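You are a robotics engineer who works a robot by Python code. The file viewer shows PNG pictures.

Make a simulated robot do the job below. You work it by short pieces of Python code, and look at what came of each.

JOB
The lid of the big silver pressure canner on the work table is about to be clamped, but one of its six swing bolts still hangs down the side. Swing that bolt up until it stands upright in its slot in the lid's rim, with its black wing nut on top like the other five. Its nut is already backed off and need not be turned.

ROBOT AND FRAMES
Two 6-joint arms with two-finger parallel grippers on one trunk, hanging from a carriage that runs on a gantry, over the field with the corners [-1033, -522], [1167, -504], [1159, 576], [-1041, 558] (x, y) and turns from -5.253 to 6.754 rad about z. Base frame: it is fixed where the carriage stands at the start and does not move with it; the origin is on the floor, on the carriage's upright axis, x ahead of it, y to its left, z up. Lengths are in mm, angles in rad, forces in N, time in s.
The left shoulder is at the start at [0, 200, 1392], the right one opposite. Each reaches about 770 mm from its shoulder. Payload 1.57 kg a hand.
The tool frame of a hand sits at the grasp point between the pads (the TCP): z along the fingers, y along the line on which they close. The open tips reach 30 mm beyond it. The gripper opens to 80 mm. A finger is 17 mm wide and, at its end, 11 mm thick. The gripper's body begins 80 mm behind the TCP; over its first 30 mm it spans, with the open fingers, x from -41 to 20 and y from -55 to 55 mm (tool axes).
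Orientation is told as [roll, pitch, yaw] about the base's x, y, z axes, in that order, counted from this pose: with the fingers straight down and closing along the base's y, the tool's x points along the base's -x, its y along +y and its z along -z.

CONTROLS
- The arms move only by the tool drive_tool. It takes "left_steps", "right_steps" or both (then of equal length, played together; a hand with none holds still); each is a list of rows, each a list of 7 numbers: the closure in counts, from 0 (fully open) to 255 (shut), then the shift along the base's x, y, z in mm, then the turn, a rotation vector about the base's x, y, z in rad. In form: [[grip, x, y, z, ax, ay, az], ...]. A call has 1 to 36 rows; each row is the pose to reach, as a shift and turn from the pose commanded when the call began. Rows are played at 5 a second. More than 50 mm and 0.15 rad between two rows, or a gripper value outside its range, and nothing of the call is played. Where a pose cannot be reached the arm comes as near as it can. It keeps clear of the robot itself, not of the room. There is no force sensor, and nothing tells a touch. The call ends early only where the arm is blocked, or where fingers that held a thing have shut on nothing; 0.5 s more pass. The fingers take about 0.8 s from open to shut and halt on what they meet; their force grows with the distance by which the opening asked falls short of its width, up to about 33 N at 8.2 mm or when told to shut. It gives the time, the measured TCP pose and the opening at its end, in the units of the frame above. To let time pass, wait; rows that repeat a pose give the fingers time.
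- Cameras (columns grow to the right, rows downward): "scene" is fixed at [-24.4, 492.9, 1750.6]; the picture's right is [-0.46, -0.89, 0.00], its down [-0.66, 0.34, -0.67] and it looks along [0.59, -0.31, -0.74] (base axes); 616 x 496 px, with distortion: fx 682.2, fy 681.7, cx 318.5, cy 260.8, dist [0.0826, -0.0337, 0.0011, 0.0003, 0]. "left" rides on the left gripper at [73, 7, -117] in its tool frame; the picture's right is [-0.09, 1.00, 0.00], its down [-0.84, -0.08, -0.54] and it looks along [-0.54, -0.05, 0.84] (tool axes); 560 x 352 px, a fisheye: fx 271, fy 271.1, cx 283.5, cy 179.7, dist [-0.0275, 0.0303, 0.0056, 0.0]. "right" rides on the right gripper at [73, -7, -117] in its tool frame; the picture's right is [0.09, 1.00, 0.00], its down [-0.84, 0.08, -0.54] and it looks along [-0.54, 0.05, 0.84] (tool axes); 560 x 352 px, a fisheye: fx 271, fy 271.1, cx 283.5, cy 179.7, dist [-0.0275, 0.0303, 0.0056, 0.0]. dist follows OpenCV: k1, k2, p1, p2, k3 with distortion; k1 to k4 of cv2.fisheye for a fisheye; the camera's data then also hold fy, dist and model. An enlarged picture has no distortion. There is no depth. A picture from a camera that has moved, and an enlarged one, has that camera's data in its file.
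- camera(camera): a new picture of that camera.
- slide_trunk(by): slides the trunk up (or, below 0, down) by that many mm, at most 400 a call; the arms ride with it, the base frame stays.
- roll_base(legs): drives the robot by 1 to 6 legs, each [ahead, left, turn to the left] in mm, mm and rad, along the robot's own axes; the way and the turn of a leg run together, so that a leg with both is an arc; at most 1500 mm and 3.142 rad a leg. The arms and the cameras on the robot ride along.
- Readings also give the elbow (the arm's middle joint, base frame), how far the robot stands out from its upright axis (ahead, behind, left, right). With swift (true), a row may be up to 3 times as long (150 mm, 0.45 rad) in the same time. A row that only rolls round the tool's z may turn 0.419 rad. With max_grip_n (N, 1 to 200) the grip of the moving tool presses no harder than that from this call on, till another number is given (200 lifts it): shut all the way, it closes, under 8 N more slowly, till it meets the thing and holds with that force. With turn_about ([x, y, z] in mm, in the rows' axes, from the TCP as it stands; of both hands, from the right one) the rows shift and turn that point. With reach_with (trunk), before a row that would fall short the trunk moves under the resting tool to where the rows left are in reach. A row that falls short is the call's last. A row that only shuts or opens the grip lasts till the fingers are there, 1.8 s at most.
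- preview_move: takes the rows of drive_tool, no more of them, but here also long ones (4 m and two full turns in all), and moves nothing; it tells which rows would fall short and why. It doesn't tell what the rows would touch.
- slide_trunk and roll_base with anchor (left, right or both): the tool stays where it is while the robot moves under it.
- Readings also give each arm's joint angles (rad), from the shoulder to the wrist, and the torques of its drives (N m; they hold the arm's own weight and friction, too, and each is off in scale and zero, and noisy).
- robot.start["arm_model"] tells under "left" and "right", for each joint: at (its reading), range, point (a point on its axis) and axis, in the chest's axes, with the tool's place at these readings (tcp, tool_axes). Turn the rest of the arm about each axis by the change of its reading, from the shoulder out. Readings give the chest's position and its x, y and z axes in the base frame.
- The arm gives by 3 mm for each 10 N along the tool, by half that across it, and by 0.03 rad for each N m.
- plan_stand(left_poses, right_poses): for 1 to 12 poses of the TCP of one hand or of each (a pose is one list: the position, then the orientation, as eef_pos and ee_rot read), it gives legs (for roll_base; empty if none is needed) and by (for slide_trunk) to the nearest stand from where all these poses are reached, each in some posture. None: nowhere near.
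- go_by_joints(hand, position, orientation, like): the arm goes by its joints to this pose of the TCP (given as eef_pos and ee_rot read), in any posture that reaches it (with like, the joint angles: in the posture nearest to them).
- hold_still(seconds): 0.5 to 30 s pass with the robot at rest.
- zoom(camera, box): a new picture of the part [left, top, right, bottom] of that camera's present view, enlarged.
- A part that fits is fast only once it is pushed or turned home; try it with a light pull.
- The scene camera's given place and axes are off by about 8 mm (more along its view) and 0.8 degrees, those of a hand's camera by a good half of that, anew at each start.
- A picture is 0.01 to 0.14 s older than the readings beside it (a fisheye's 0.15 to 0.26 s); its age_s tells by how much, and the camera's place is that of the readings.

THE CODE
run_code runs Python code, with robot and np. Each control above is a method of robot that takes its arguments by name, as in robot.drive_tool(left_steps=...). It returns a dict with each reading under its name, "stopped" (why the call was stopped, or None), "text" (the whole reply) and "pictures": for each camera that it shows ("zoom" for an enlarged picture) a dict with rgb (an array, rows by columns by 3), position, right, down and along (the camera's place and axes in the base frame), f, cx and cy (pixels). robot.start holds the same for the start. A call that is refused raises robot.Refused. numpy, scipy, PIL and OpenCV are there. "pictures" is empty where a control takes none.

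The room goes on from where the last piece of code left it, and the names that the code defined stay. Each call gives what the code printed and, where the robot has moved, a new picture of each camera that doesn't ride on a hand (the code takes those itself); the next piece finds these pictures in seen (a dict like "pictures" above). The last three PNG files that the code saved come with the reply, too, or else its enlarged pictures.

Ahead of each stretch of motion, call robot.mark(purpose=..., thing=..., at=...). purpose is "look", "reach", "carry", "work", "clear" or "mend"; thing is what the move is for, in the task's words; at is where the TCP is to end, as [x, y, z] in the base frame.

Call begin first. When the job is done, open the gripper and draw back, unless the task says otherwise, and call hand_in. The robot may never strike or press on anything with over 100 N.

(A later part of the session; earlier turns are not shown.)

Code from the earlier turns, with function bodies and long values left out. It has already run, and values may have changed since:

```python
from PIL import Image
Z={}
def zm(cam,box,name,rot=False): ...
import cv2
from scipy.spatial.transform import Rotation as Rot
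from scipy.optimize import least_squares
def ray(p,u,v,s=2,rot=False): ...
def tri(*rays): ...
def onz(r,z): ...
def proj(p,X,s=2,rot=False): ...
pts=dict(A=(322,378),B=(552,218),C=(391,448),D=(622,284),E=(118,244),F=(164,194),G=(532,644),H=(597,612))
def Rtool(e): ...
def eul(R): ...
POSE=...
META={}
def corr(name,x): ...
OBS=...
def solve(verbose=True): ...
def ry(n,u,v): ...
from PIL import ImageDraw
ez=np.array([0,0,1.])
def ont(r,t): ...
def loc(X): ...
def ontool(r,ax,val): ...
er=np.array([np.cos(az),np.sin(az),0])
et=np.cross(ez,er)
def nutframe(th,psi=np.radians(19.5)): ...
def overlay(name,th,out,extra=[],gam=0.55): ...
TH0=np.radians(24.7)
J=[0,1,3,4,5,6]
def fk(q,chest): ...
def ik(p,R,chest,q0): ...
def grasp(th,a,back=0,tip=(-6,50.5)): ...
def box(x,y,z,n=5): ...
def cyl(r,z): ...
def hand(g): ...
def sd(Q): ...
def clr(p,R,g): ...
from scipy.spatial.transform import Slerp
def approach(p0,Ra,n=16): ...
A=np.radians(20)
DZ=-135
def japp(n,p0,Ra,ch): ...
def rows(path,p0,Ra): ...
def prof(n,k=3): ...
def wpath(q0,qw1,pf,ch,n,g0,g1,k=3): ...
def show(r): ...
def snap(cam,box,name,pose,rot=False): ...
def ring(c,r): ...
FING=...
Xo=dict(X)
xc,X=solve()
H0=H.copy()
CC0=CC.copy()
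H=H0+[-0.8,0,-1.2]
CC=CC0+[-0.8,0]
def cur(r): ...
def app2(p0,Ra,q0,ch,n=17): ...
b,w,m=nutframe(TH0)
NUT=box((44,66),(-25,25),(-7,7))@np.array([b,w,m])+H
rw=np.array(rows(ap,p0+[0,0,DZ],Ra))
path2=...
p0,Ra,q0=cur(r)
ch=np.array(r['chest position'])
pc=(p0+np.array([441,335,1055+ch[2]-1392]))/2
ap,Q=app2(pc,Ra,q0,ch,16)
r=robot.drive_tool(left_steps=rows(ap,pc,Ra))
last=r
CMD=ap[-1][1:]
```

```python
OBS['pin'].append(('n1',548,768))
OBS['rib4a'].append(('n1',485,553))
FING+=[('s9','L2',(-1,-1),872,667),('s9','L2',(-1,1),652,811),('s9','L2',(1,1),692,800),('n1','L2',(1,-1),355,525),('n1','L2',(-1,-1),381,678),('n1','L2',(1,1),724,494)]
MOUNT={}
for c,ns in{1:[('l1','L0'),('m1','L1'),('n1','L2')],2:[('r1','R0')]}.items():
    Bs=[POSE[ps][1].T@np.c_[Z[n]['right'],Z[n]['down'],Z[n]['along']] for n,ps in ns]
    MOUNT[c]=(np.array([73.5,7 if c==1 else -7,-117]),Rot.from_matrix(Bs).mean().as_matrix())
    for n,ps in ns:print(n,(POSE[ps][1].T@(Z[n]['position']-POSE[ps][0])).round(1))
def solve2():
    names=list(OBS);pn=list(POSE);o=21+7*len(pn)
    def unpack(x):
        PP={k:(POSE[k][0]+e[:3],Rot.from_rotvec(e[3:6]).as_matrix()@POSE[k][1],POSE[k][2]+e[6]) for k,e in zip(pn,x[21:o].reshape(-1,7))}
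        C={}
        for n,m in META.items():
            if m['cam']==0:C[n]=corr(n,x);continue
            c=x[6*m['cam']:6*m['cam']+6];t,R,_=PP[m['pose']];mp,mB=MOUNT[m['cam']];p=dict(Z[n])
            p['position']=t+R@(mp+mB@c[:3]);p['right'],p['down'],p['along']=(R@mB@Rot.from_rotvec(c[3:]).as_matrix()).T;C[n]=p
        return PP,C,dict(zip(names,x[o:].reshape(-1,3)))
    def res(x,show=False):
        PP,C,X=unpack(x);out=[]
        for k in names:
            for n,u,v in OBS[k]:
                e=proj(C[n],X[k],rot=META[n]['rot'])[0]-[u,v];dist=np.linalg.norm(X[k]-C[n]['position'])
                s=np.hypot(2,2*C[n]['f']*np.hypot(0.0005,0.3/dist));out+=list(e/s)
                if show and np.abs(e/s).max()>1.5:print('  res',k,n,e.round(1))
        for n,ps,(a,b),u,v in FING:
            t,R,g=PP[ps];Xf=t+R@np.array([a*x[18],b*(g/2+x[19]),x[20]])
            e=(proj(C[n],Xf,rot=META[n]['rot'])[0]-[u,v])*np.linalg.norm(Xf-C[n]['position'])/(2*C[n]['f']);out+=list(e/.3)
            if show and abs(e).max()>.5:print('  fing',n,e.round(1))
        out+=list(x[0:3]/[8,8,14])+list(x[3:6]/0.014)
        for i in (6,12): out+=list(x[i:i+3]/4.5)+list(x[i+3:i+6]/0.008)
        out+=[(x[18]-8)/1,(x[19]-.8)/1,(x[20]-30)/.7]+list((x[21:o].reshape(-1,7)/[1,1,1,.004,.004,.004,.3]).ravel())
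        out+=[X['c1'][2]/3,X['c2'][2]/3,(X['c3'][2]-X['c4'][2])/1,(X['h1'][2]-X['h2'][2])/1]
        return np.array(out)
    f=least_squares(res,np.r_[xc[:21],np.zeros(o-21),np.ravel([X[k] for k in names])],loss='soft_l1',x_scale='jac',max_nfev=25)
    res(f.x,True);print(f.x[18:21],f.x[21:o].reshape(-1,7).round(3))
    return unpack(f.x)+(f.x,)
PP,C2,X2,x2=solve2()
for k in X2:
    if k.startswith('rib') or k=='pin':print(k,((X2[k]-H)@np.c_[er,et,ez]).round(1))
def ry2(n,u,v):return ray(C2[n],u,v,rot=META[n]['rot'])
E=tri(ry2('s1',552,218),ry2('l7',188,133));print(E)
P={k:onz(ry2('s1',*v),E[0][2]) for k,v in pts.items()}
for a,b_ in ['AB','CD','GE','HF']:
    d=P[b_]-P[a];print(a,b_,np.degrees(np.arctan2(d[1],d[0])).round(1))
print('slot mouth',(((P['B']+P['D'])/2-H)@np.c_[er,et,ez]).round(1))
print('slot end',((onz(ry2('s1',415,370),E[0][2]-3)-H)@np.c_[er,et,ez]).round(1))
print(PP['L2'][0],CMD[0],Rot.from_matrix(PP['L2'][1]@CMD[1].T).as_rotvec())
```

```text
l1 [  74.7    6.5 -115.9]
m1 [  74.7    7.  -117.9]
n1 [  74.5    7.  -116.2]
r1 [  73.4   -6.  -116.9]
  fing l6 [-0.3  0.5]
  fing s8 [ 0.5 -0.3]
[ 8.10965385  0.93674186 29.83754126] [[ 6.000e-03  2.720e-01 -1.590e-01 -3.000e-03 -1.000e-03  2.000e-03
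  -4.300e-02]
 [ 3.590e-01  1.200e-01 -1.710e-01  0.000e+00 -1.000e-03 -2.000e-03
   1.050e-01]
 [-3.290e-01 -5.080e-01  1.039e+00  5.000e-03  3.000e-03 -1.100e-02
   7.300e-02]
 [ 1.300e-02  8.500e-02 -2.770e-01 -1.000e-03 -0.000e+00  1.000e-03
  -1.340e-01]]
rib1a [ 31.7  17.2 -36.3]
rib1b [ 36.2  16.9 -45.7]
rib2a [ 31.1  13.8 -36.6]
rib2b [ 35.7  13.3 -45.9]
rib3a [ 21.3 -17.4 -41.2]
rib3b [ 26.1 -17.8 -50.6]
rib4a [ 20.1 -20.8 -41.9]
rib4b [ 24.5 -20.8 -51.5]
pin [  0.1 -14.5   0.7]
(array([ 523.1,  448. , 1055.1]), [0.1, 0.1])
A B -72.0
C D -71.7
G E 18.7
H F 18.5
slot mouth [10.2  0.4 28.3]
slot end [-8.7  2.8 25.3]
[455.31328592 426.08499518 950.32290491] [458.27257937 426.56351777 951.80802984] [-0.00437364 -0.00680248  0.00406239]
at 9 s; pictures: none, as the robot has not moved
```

```python
H=H+0.4*et+0.9*ez;TH0=np.radians(25)
p0,Ra,q0=cur(last)
pc=p0+(CMD[0]-p0)/3;Rc=Slerp([0,1],Rot.from_matrix([Ra,CMD[1]]))(0.5).as_matrix()
pg,Rg=grasp(TH0,A)
sl=Slerp([0,1],Rot.from_matrix([Rc,Rg]))
path=[(153,pc+(pg-pc)*s,sl(s).as_matrix()) for s in prof(5,2)]
robot.mark(purpose='reach',thing='wing nut of the hanging swing bolt',at=[float(v) for v in pg])
r=robot.drive_tool(left_steps=rows(path,pc,Rc));show(r);last=r;print(pg,eul(Rg));CMD=(pg,Rg)
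def corr2(name):
    m=META[name]
    if m['cam']==0:return corr(name,x2)
    c=x2[6:12];t,R,_=POSE[m['pose']];mp,mB=MOUNT[1];p=dict(Z[name])
    p['position']=t+R@(mp+mB@c[:3]);p['right'],p['down'],p['along']=(R@mB@Rot.from_rotvec(c[3:]).as_matrix()).T;return p
def overlay(name,th,out,gam=0.7):
    p=corr2(name);im=Image.fromarray((255*(p['rgb']/255.)**gam).astype(np.uint8));im=im.resize((im.width*2,im.height*2),Image.LANCZOS);D=ImageDraw.Draw(im)
    def L(Q,c):D.line([tuple(q) for q in proj(p,np.array(Q))],fill=c,width=1)
    b,w,m=nutframe(th)
    L([H-15*et,H+15*et],'red');L([H,H+66*b],'red')
    L([H+31.3*b+10*(np.cos(a)*w+np.sin(a)*m) for a in np.linspace(0,6.283,40)],'yellow')
    for s in(-7,7):L([H+bb*b+ww*w+s*m for bb,ww in[(44,-25),(44,25),(60,25),(64.5,13),(66,0),(64.5,-13),(60,-25),(44,-25)]],'lime' if s>0 else 'cyan')
    im.save(out)
def look(tag,th,sbox=[100,325,200,425],lbox=[200,90,360,250]):
    POSE[tag]=(np.array(last['left_eef_pos']),Rtool(last['left_ee_rot']),last['left_finger_gap'])
    snap('left',lbox,'h'+tag,tag);snap('scene',sbox,'s'+tag,tag)
    overlay('h'+tag,th,'o1.png');overlay('s'+tag,th,'o2.png')
look('L3',TH0)
```

```text
stopped None
clock 10.7
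left_eef_pos [490.3, 433.5, 967.3]
left_ee_rot [-2.415, -0.936, 2.468]
left_finger_gap 32.1
left_joint angles [0.604, 0.408, 0.0, 0.752, -0.483, 0.967, 0.949]
left_joint torques [-0.12, 10.38, -0.21, 4.67, 0.3, 0.76, 0.06]
chest position [0.4, 0.8, 1256.7]
[488.86942883 431.20859162 967.80879975] [-2.40866406 -0.93298512  2.46061161]
hL3 {'position': array([421. , 394.1, 852. ]), 'right': array([ 0.0037,  0.9483, -0.3172]), 'down': array([-0.8709,  0.1589,  0.4651]), 'along': array([0.4915, 0.2745, 0.8265]), 'f': 880.8, 'cx': 292.8, 'cy': 315.7, 'age_s': 0.235} (560, 560, 3)
sL3 {'position': array([ -24.4,  492.9, 1750.6]), 'right': array([-0.4616, -0.8871,  0.    ]), 'down': array([-0.6603,  0.3436, -0.6678]), 'along': array([ 0.5924, -0.3083, -0.7443]), 'f': 3434.9, 'cx': 1149.3, 'cy': -320.5, 'age_s': 0.036} (500, 616, 3)
at 11 s; pictures: scene, sL3.png, o1.png, o2.png
```

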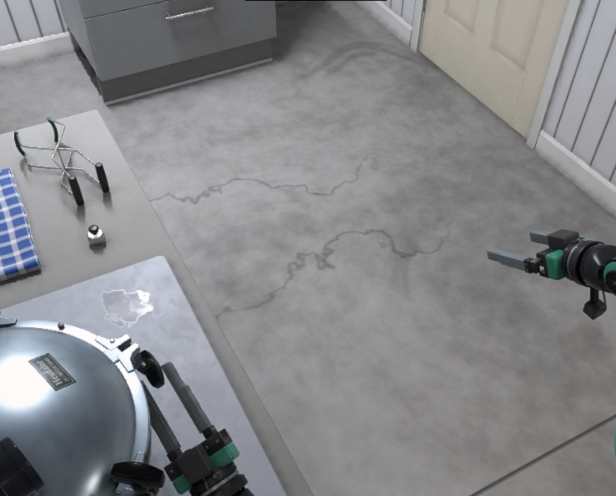

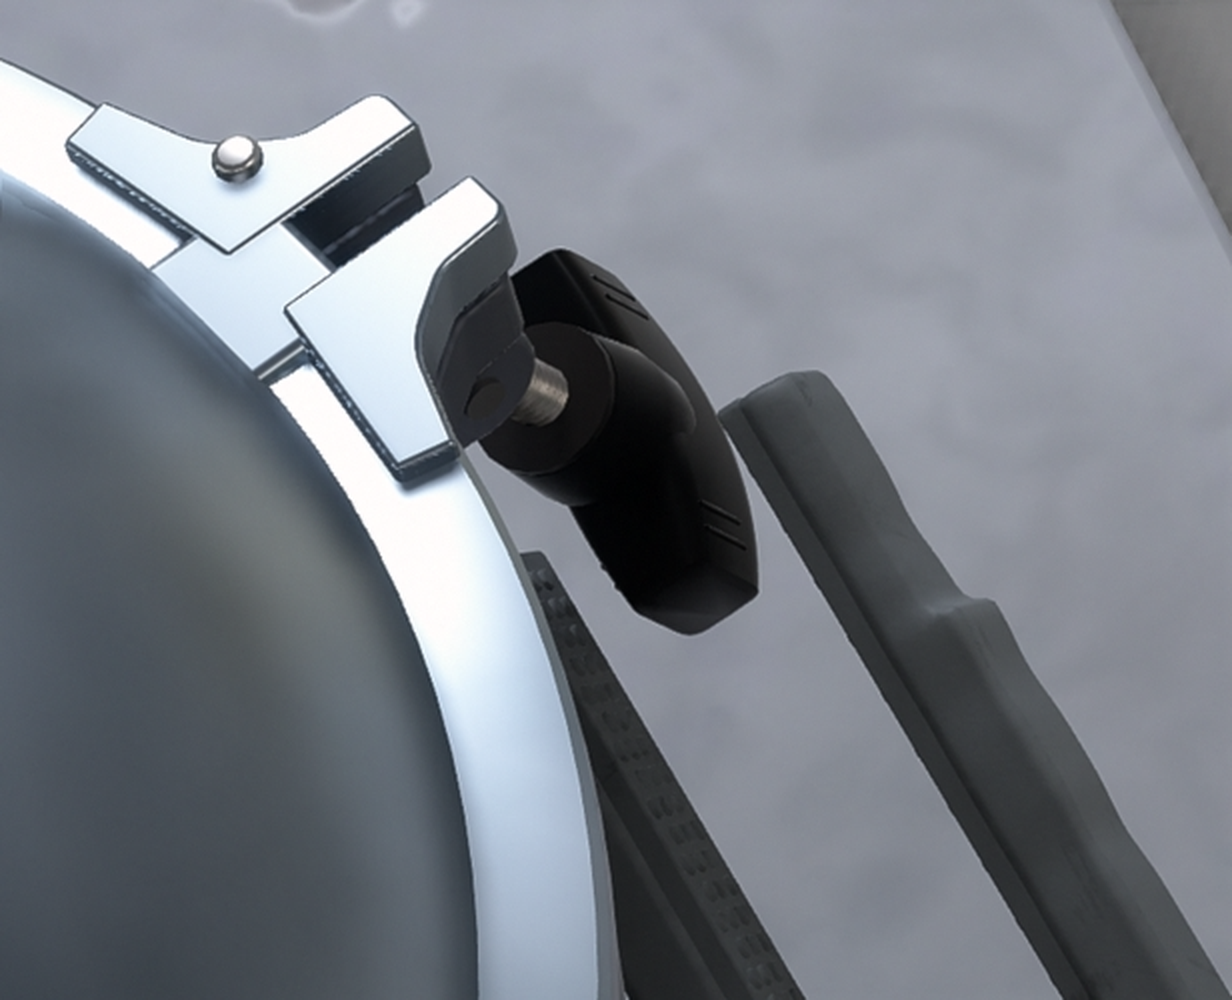

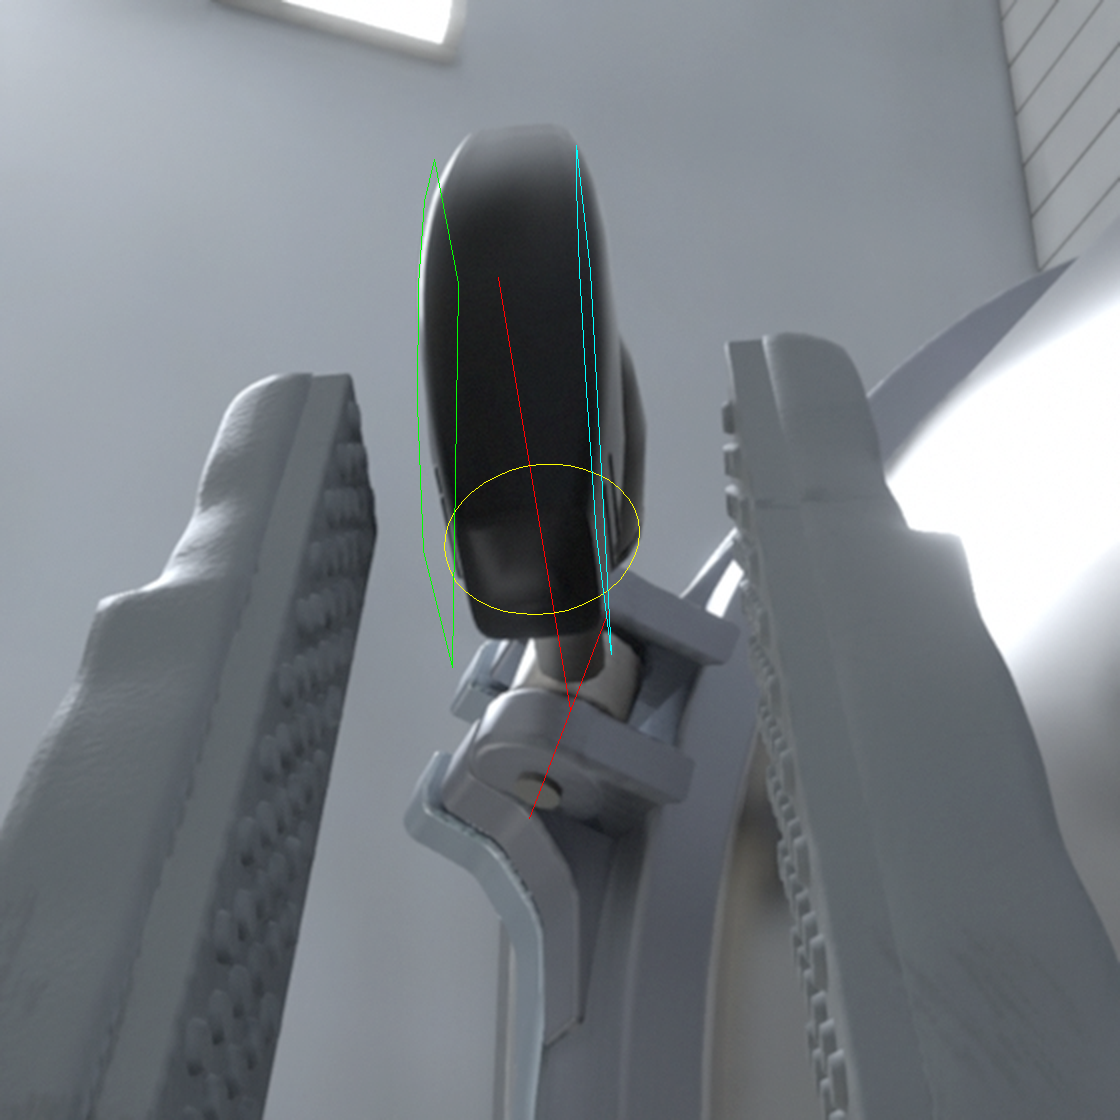

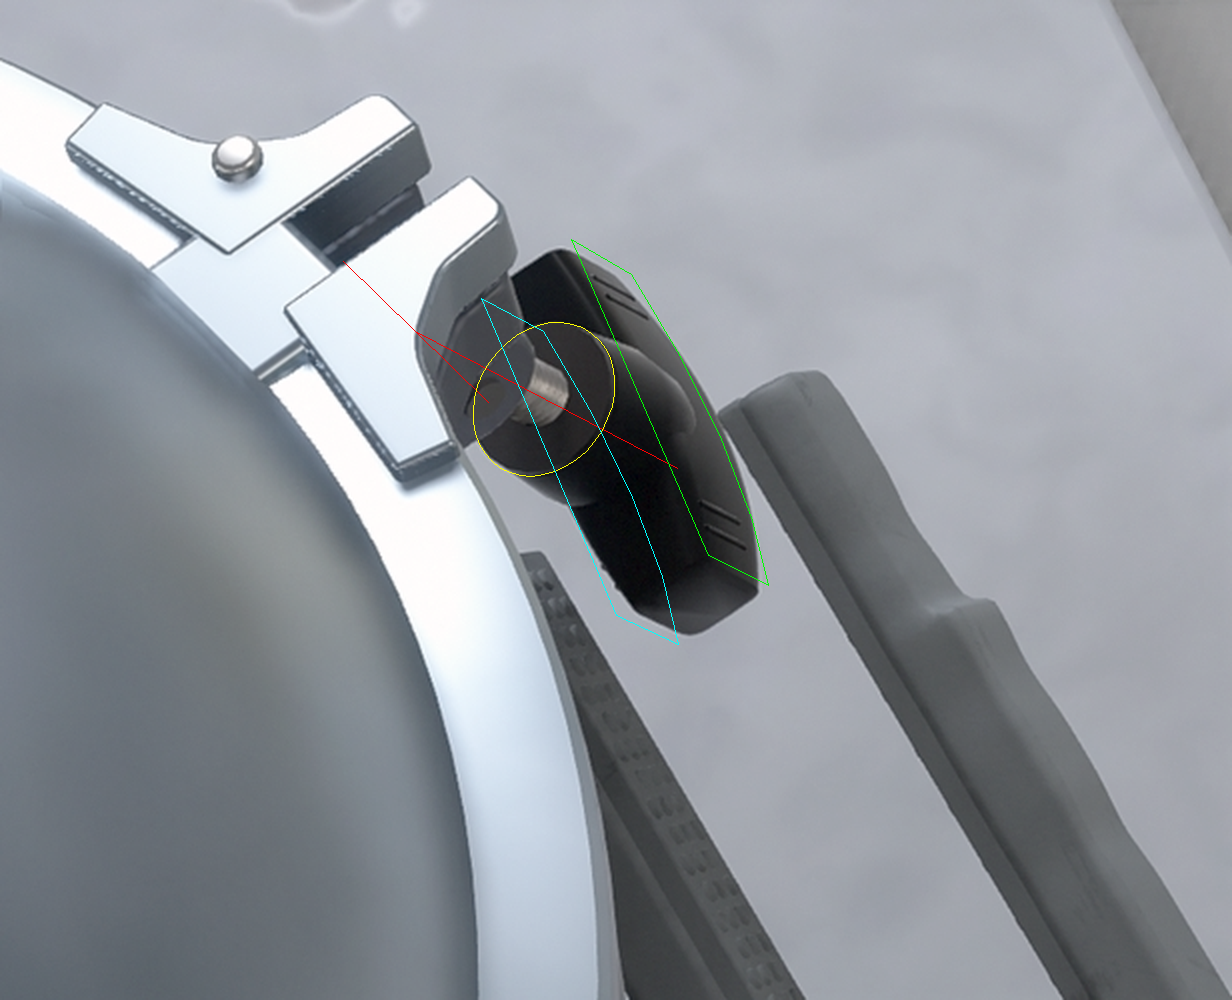

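```python
p0,Ra,q0=cur(last)
pc=(p0+CMD[0])/2;Rc=Slerp([0,1],Rot.from_matrix([Ra,CMD[1]]))(0.5).as_matrix()
r=robot.drive_tool(left_steps=rows([(255,pg,Rg)]*2,pc,Rc),max_grip_n=12);show(r);last=r
look('L4',TH0)
sw=[(255,*grasp(TH0+(np.pi-TH0)*s,A)) for s in prof(32,5)]
print(robot.preview_move(left_steps=rows(sw,pg,Rg))['text'])
```

```text
stopped None
clock 12.9
left_eef_pos [490.2, 429.7, 966.9]
left_ee_rot [-2.399, -0.938, 2.456]
left_finger_gap 15.4
left_joint angles [0.597, 0.393, 0.0, 0.787, -0.485, 0.941, 0.96]
left_joint torques [0.08, 11.47, -0.15, 5.78, 0.54, 1.38, 0.02]
chest position [0.4, 0.7, 1256.7]
hL4 {'position': array([420.1, 390.4, 852.7]), 'right': array([ 0.001 ,  0.9465, -0.3228]), 'down': array([-0.8682,  0.1611,  0.4695]), 'along': array([0.4963, 0.2797, 0.8218]), 'f': 880.8, 'cx': 292.8, 'cy': 315.7, 'age_s': 0.215} (560, 560, 3)
sL4 {'position': array([ -24.4,  492.9, 1750.6]), 'right': array([-0.4616, -0.8871,  0.    ]), 'down': array([-0.6603,  0.3436, -0.6678]), 'along': array([ 0.5924, -0.3083, -0.7443]), 'f': 3434.9, 'cx': 1149.3, 'cy': -320.5, 'age_s': 0.049} (500, 616, 3)
every row is in reach
at 13 s; pictures: scene, sL4.png, o1.png, o2.png
```

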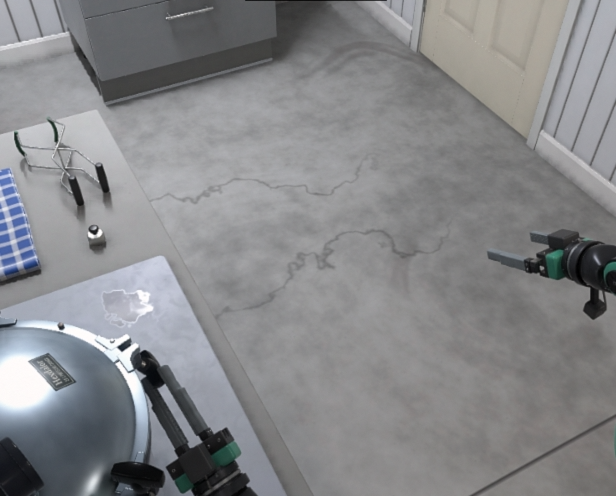

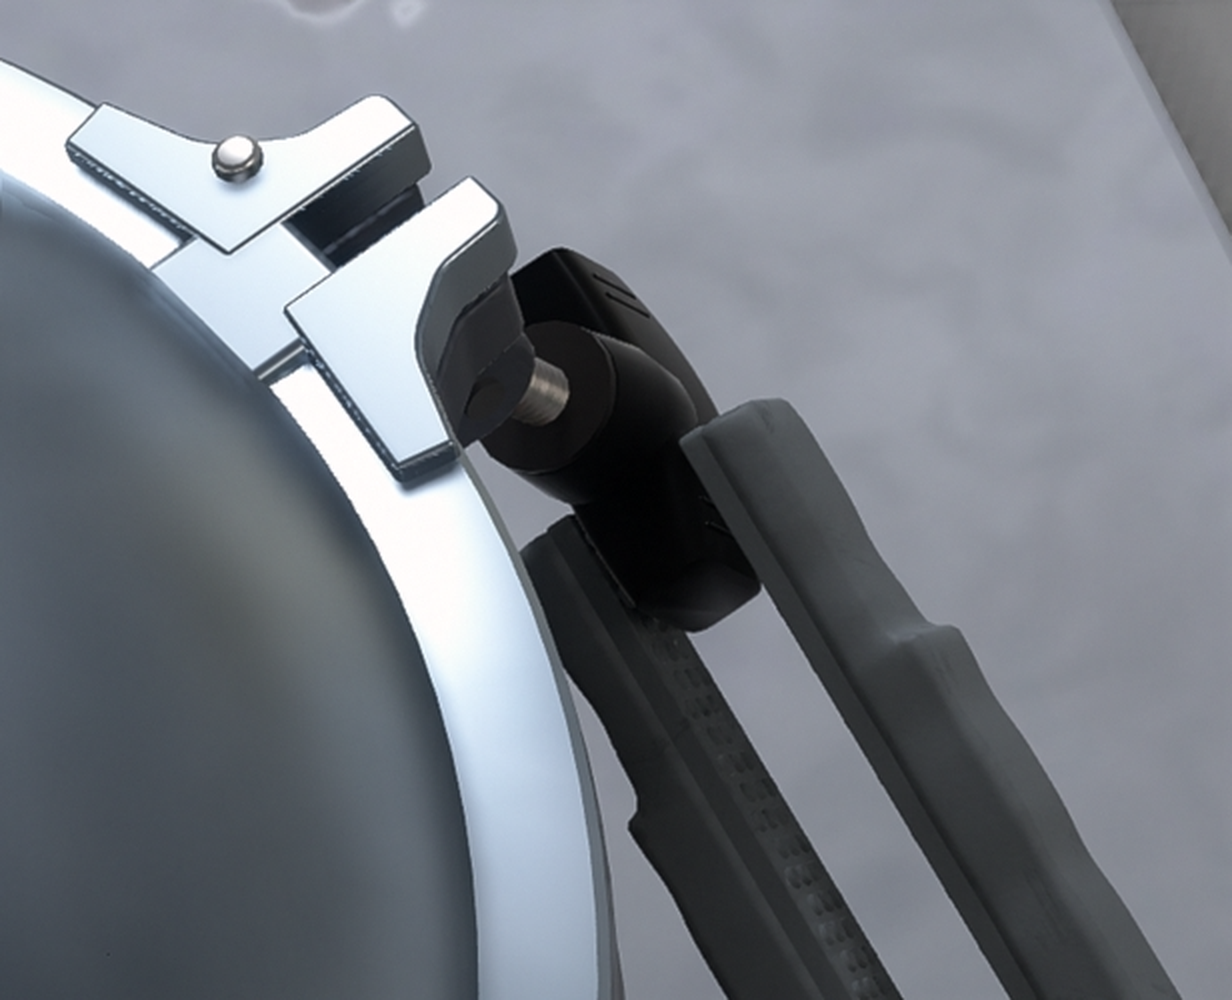

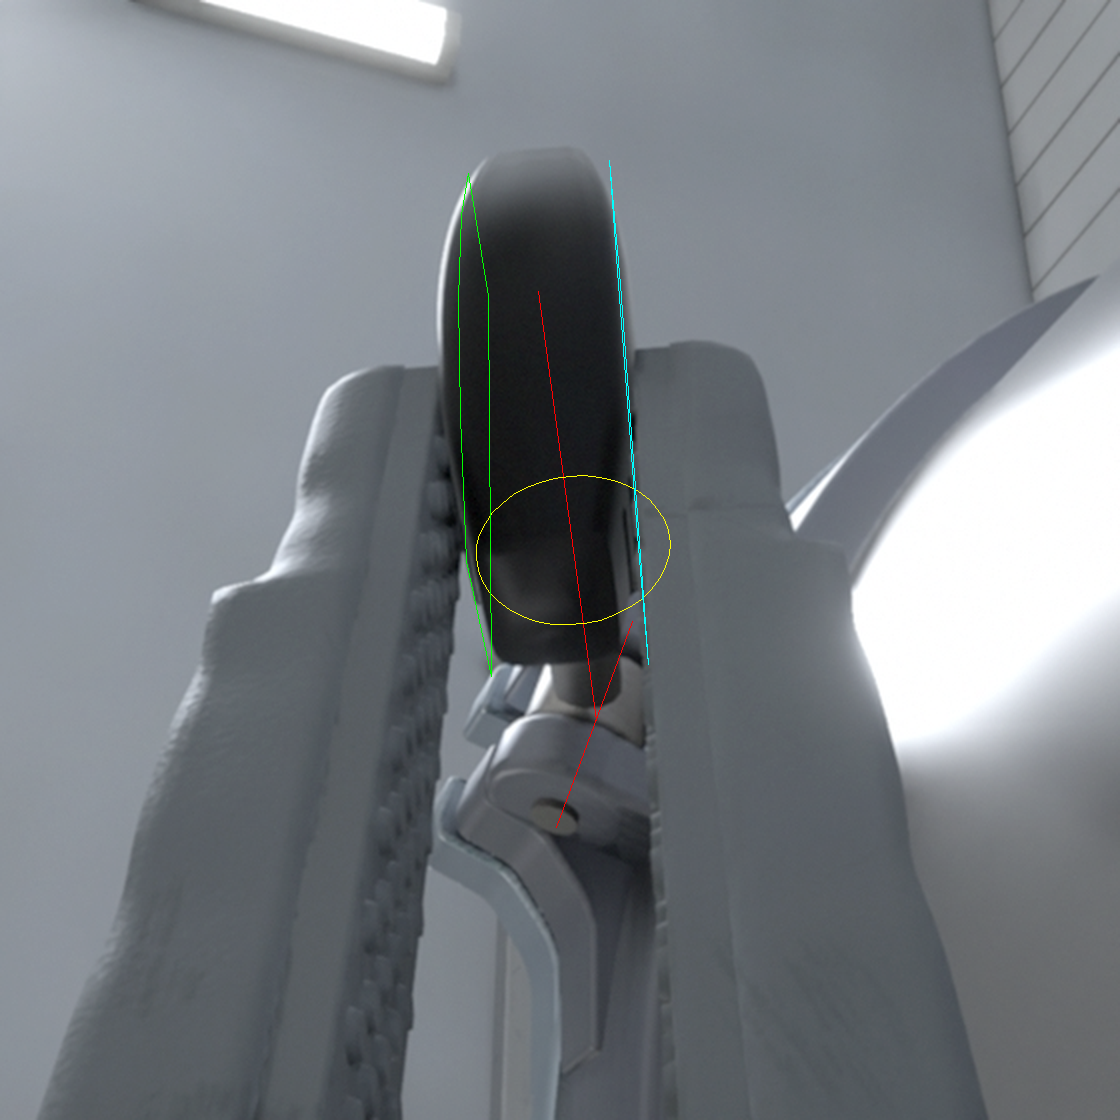

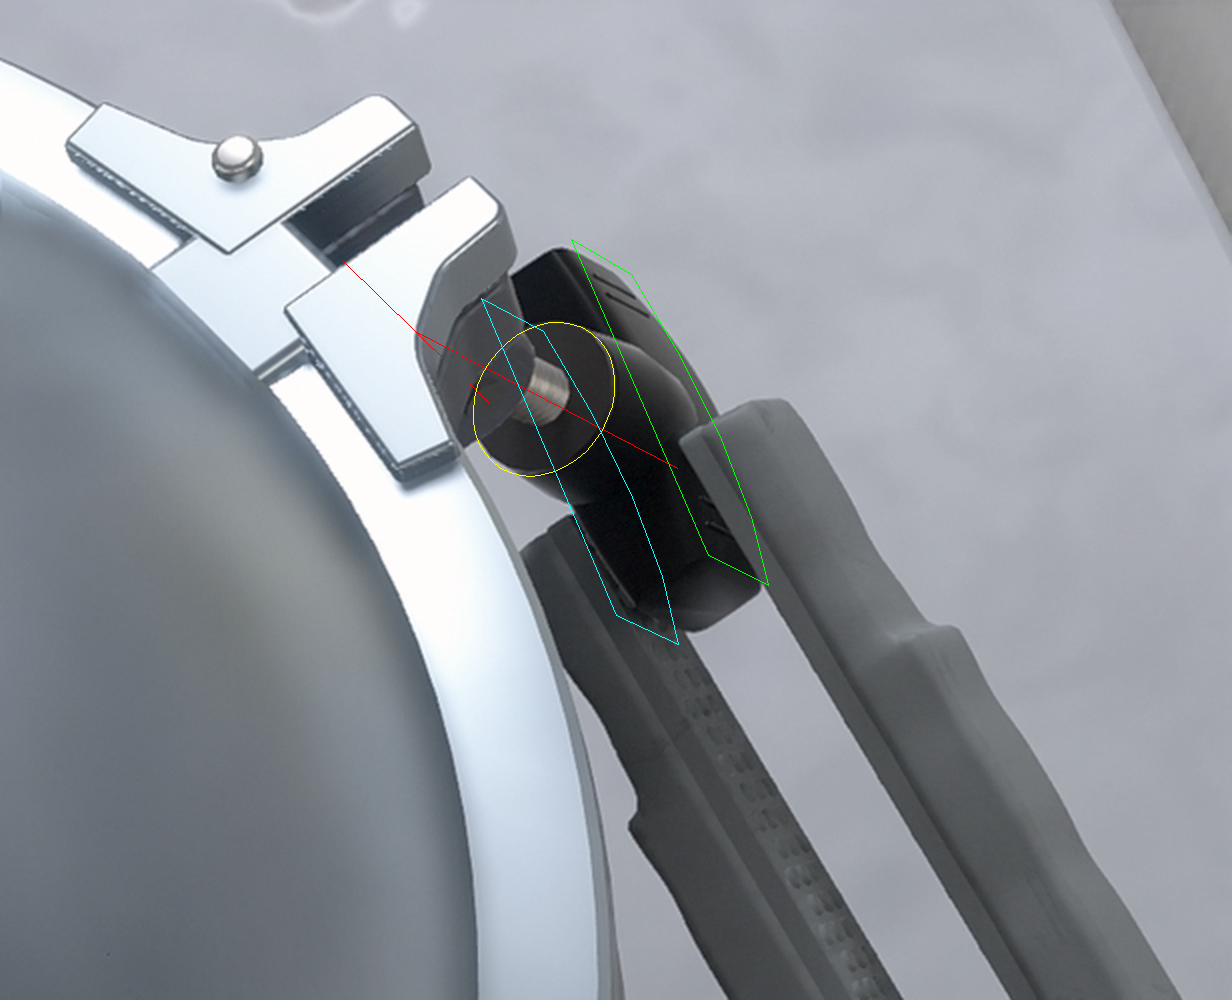

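```python
p0,Ra,q0=cur(last)
pc=pg+(p0-pg)*0.4;Rc=Slerp([0,1],Rot.from_matrix([Rg,Ra]))(0.4).as_matrix()
def swing(th):
    Q=Rot.from_rotvec(-et*(th-TH0)).as_matrix();return H+Q@(pc0-H),Q@Rc0
pc0,Rc0=pc.copy(),Rc.copy()
assert np.linalg.norm(swing(np.pi)[0]-grasp(np.pi,A)[0])<2
sw=[(255,*swing(TH0+(np.radians(179.5)-TH0)*s)) for s in prof(32,5)]
robot.mark(purpose='work',thing='hanging swing bolt, up into its slot in the lid rim',at=[float(v) for v in sw[-1][1]])
r=robot.drive_tool(left_steps=rows(sw,pc,Rc));show(r);last=r;CMD=sw[-1][1:];print(CMD[0],eul(CMD[1]))
look('L5',np.pi,sbox=[75,295,175,395])
```

```text
stopped None
clock 19.6
left_eef_pos [488.3, 434.8, 1089.5]
left_ee_rot [-0.021, 1.228, -2.505]
left_finger_gap 15.4
left_joint angles [0.318, 0.468, 0.0, 2.007, 2.806, 1.283, 0.209]
left_joint torques [0.26, 9.96, -0.31, 2.88, -0.46, -0.31, 0.02]
chest position [0.5, 0.8, 1256.7]
[ 487.95171724  435.0151727  1089.00515645] [-0.02350742  1.22675691 -2.50814491]
hL5 {'position': array([ 427.1,  375.2, 1197.3]), 'right': array([ 0.5835, -0.8066, -0.0937]), 'down': array([-0.6757, -0.4183, -0.6071]), 'along': array([ 0.4505,  0.4175, -0.7891]), 'f': 880.8, 'cx': 292.8, 'cy': 315.7, 'age_s': 0.236} (560, 560, 3)
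sL5 {'position': array([ -24.4,  492.9, 1750.6]), 'right': array([-0.4616, -0.8871,  0.    ]), 'down': array([-0.6603,  0.3436, -0.6678]), 'along': array([ 0.5924, -0.3083, -0.7443]), 'f': 3429.2, 'cx': 1272.1, 'cy': -169.8, 'age_s': 0.037} (500, 616, 3)
at 20 s; pictures: scene, sL5.png, o1.png, o2.png
```

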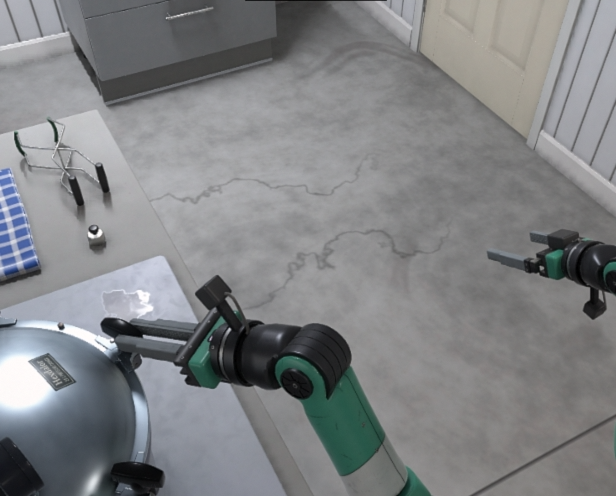

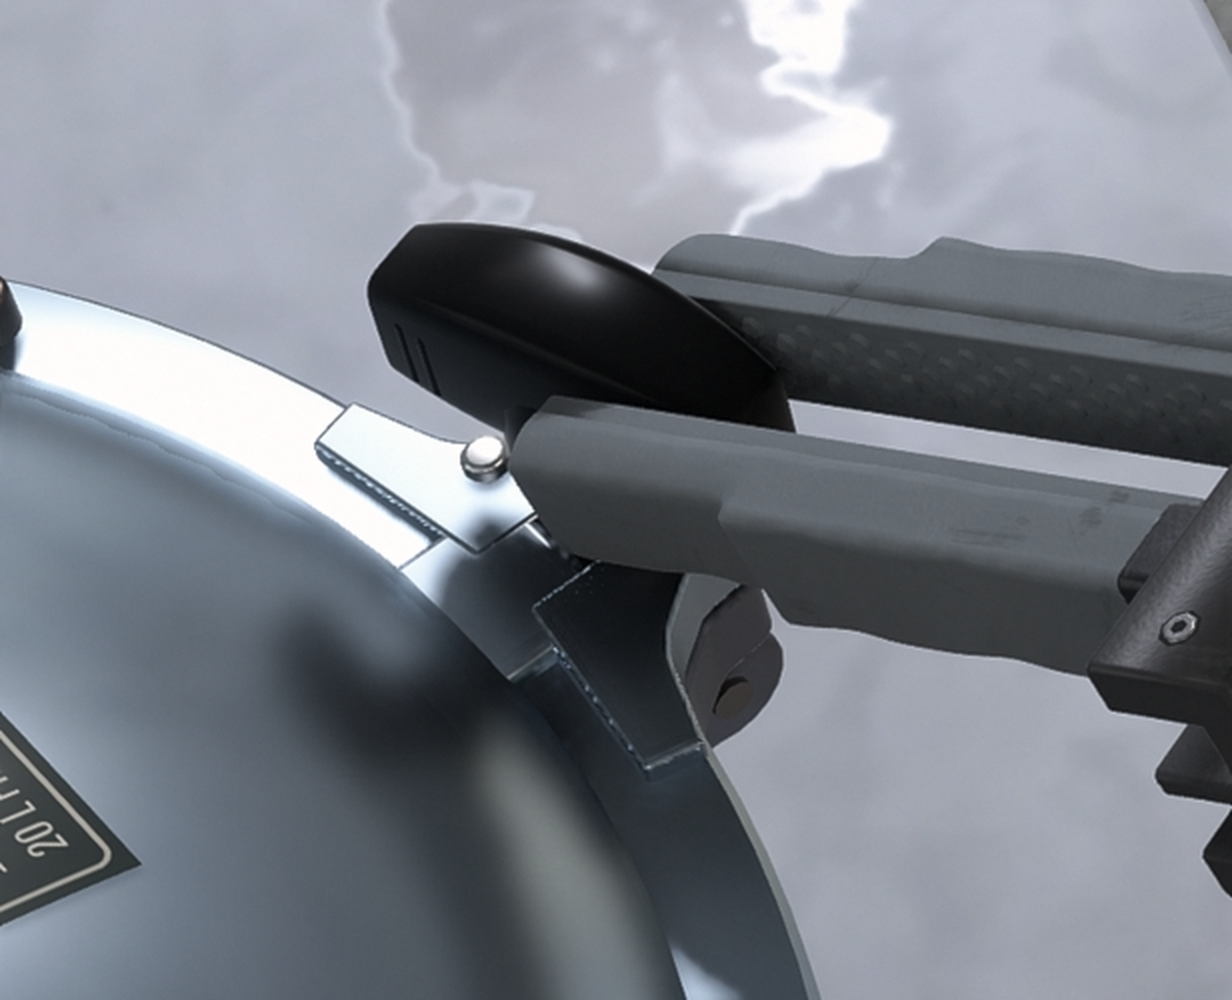

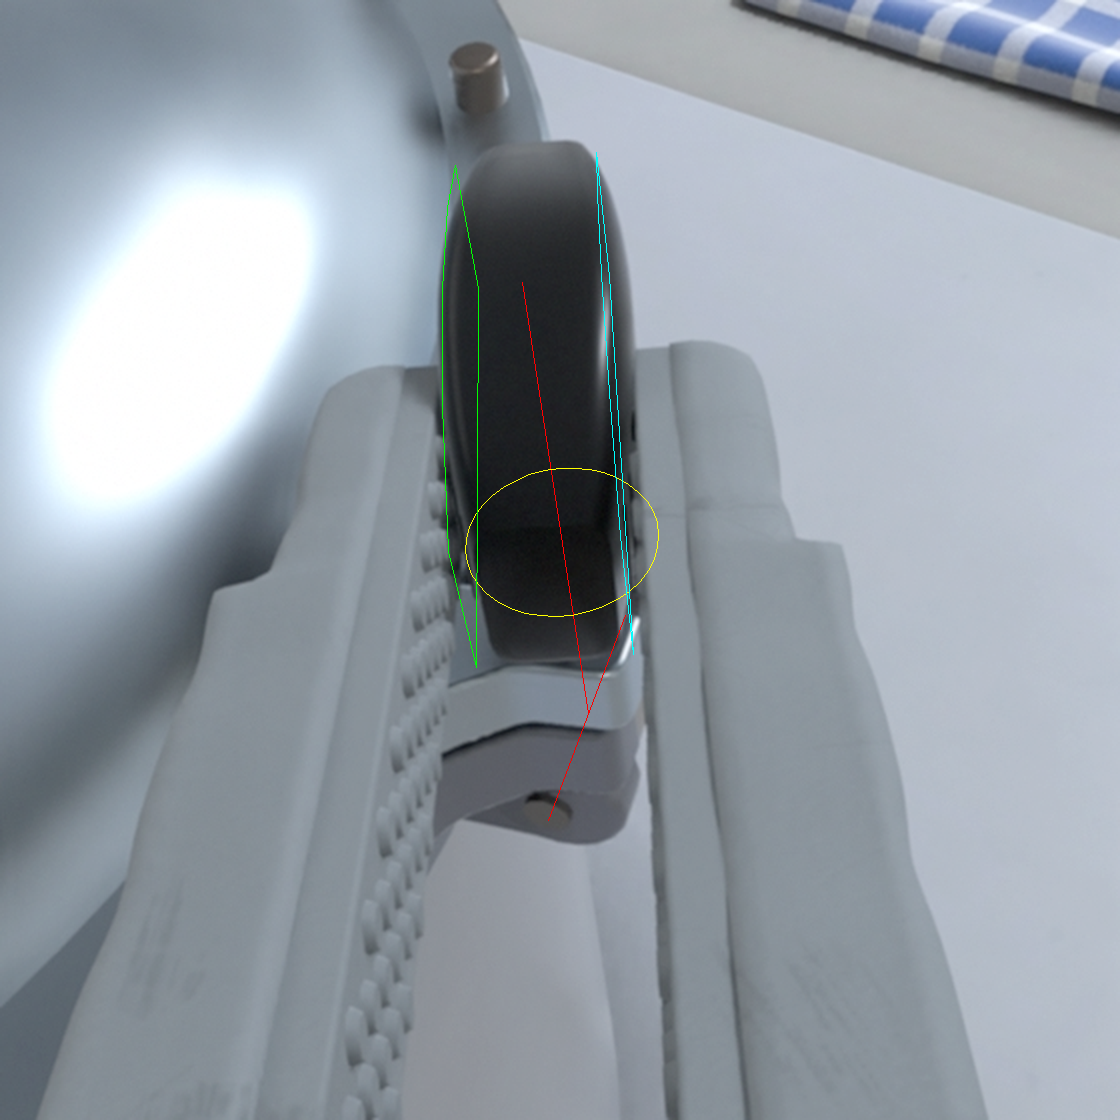

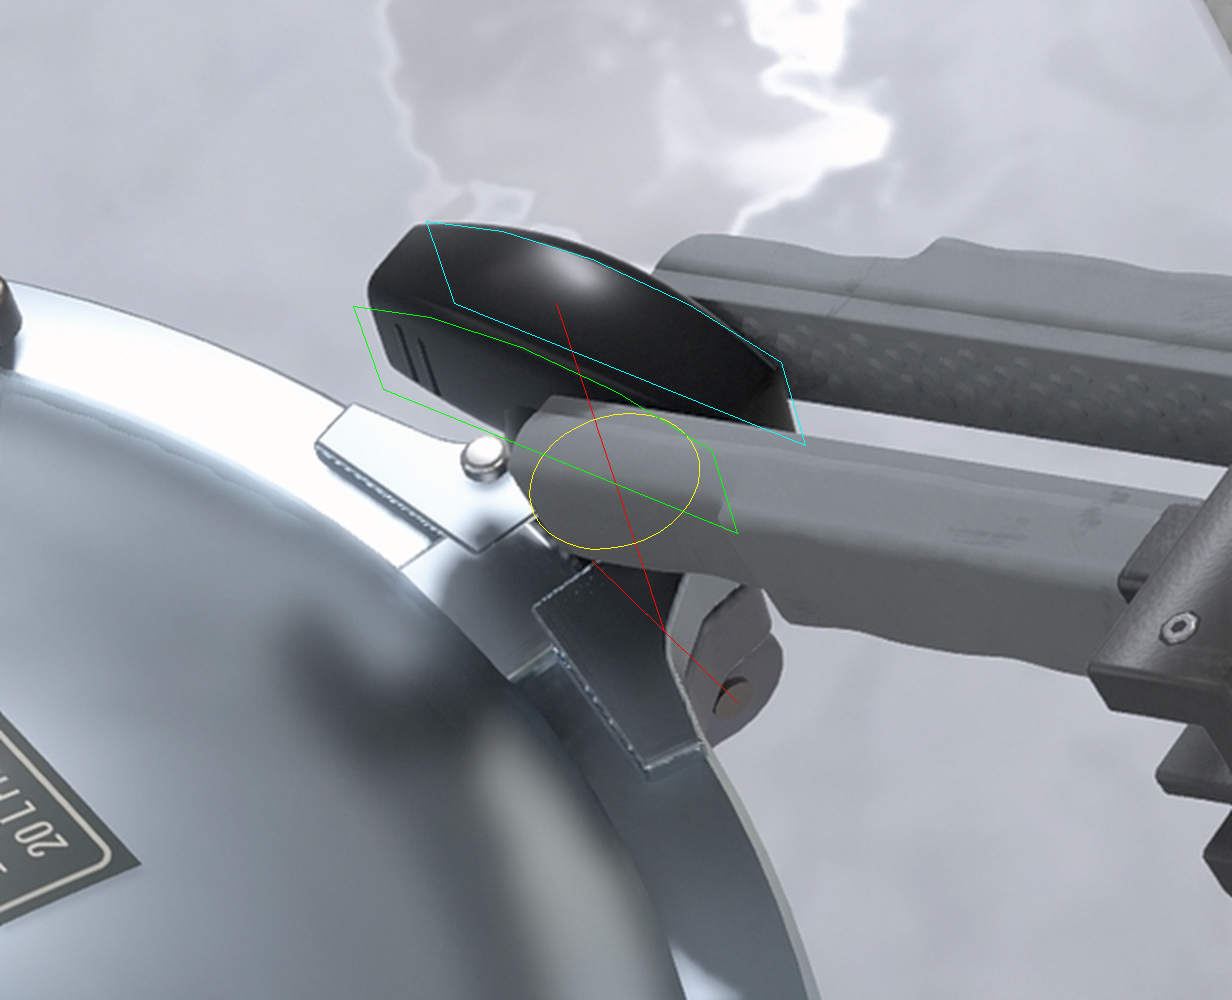

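```python
sw=[(255,*swing(np.radians(a))) for a in(180.8,182)]
robot.mark(purpose='work',thing='swing bolt, pressed home in its slot',at=[float(v) for v in sw[-1][1]])
r=robot.drive_tool(left_steps=rows(sw,*CMD));show(r);last=r;CMD=sw[-1][1:];print(CMD[0],eul(CMD[1]))
look('L6',np.pi,sbox=[75,295,175,395])
def shift(a,b,box):
    ga,gb=[cv2.cvtColor(Z[n]['rgb'],cv2.COLOR_RGB2GRAY) for n in(a,b)]
    ga,gb=[cv2.resize(g,None,fx=2,fy=2,interpolation=cv2.INTER_CUBIC) for g in(ga,gb)]
    l,t,rr,bb=box;m=cv2.matchTemplate(gb,ga[t:bb,l:rr],cv2.TM_CCOEFF_NORMED);_,v,_,p=cv2.minMaxLoc(m);return p[0]-l,p[1]-t,round(v,3)
print('nut',shift('sL5','sL6',(350,210,500,370)),'lug',shift('sL5','sL6',(300,395,400,490)))
print('per deg',np.diff(proj(corr2('sL6'),np.array([H+60*nutframe(np.radians(a))[0] for a in(180,181)])),axis=0))
```

```text
stopped None
clock 20.3
left_eef_pos [488.3, 434.5, 1091.6]
left_ee_rot [0.087, 1.212, -2.407]
left_finger_gap 15.5
left_joint angles [0.333, 0.476, 0.0, 2.014, 2.841, 1.306, 0.225]
left_joint torques [1.43, 9.27, -0.18, 3.3, -0.33, -0.16, 0.11]
chest position [0.7, 0.9, 1256.7]
[ 487.11310609  437.56582302 1089.44546287] [ 0.09449888  1.21090343 -2.39735404]
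hL6 {'position': array([ 424. ,  381.2, 1198.1]), 'right': array([ 0.5809, -0.812 , -0.0563]), 'down': array([-0.6722, -0.4396, -0.5958]), 'along': array([ 0.459 ,  0.3839, -0.8012]), 'f': 880.8, 'cx': 292.8, 'cy': 315.7, 'age_s': 0.218} (560, 560, 3)
sL6 {'position': array([ -24.4,  492.9, 1750.6]), 'right': array([-0.4616, -0.8871,  0.    ]), 'down': array([-0.6603,  0.3436, -0.6678]), 'along': array([ 0.5924, -0.3083, -0.7443]), 'f': 3429.2, 'cx': 1272.1, 'cy': -169.8, 'age_s': 0.052} (500, 616, 3)
nut (-6, 5, 0.998) lug (0, 0, 1.0)
per deg [[-7.47695469  5.18394572]]
at 20 s; pictures: scene, sL6.png, o1.png, o2.png
```

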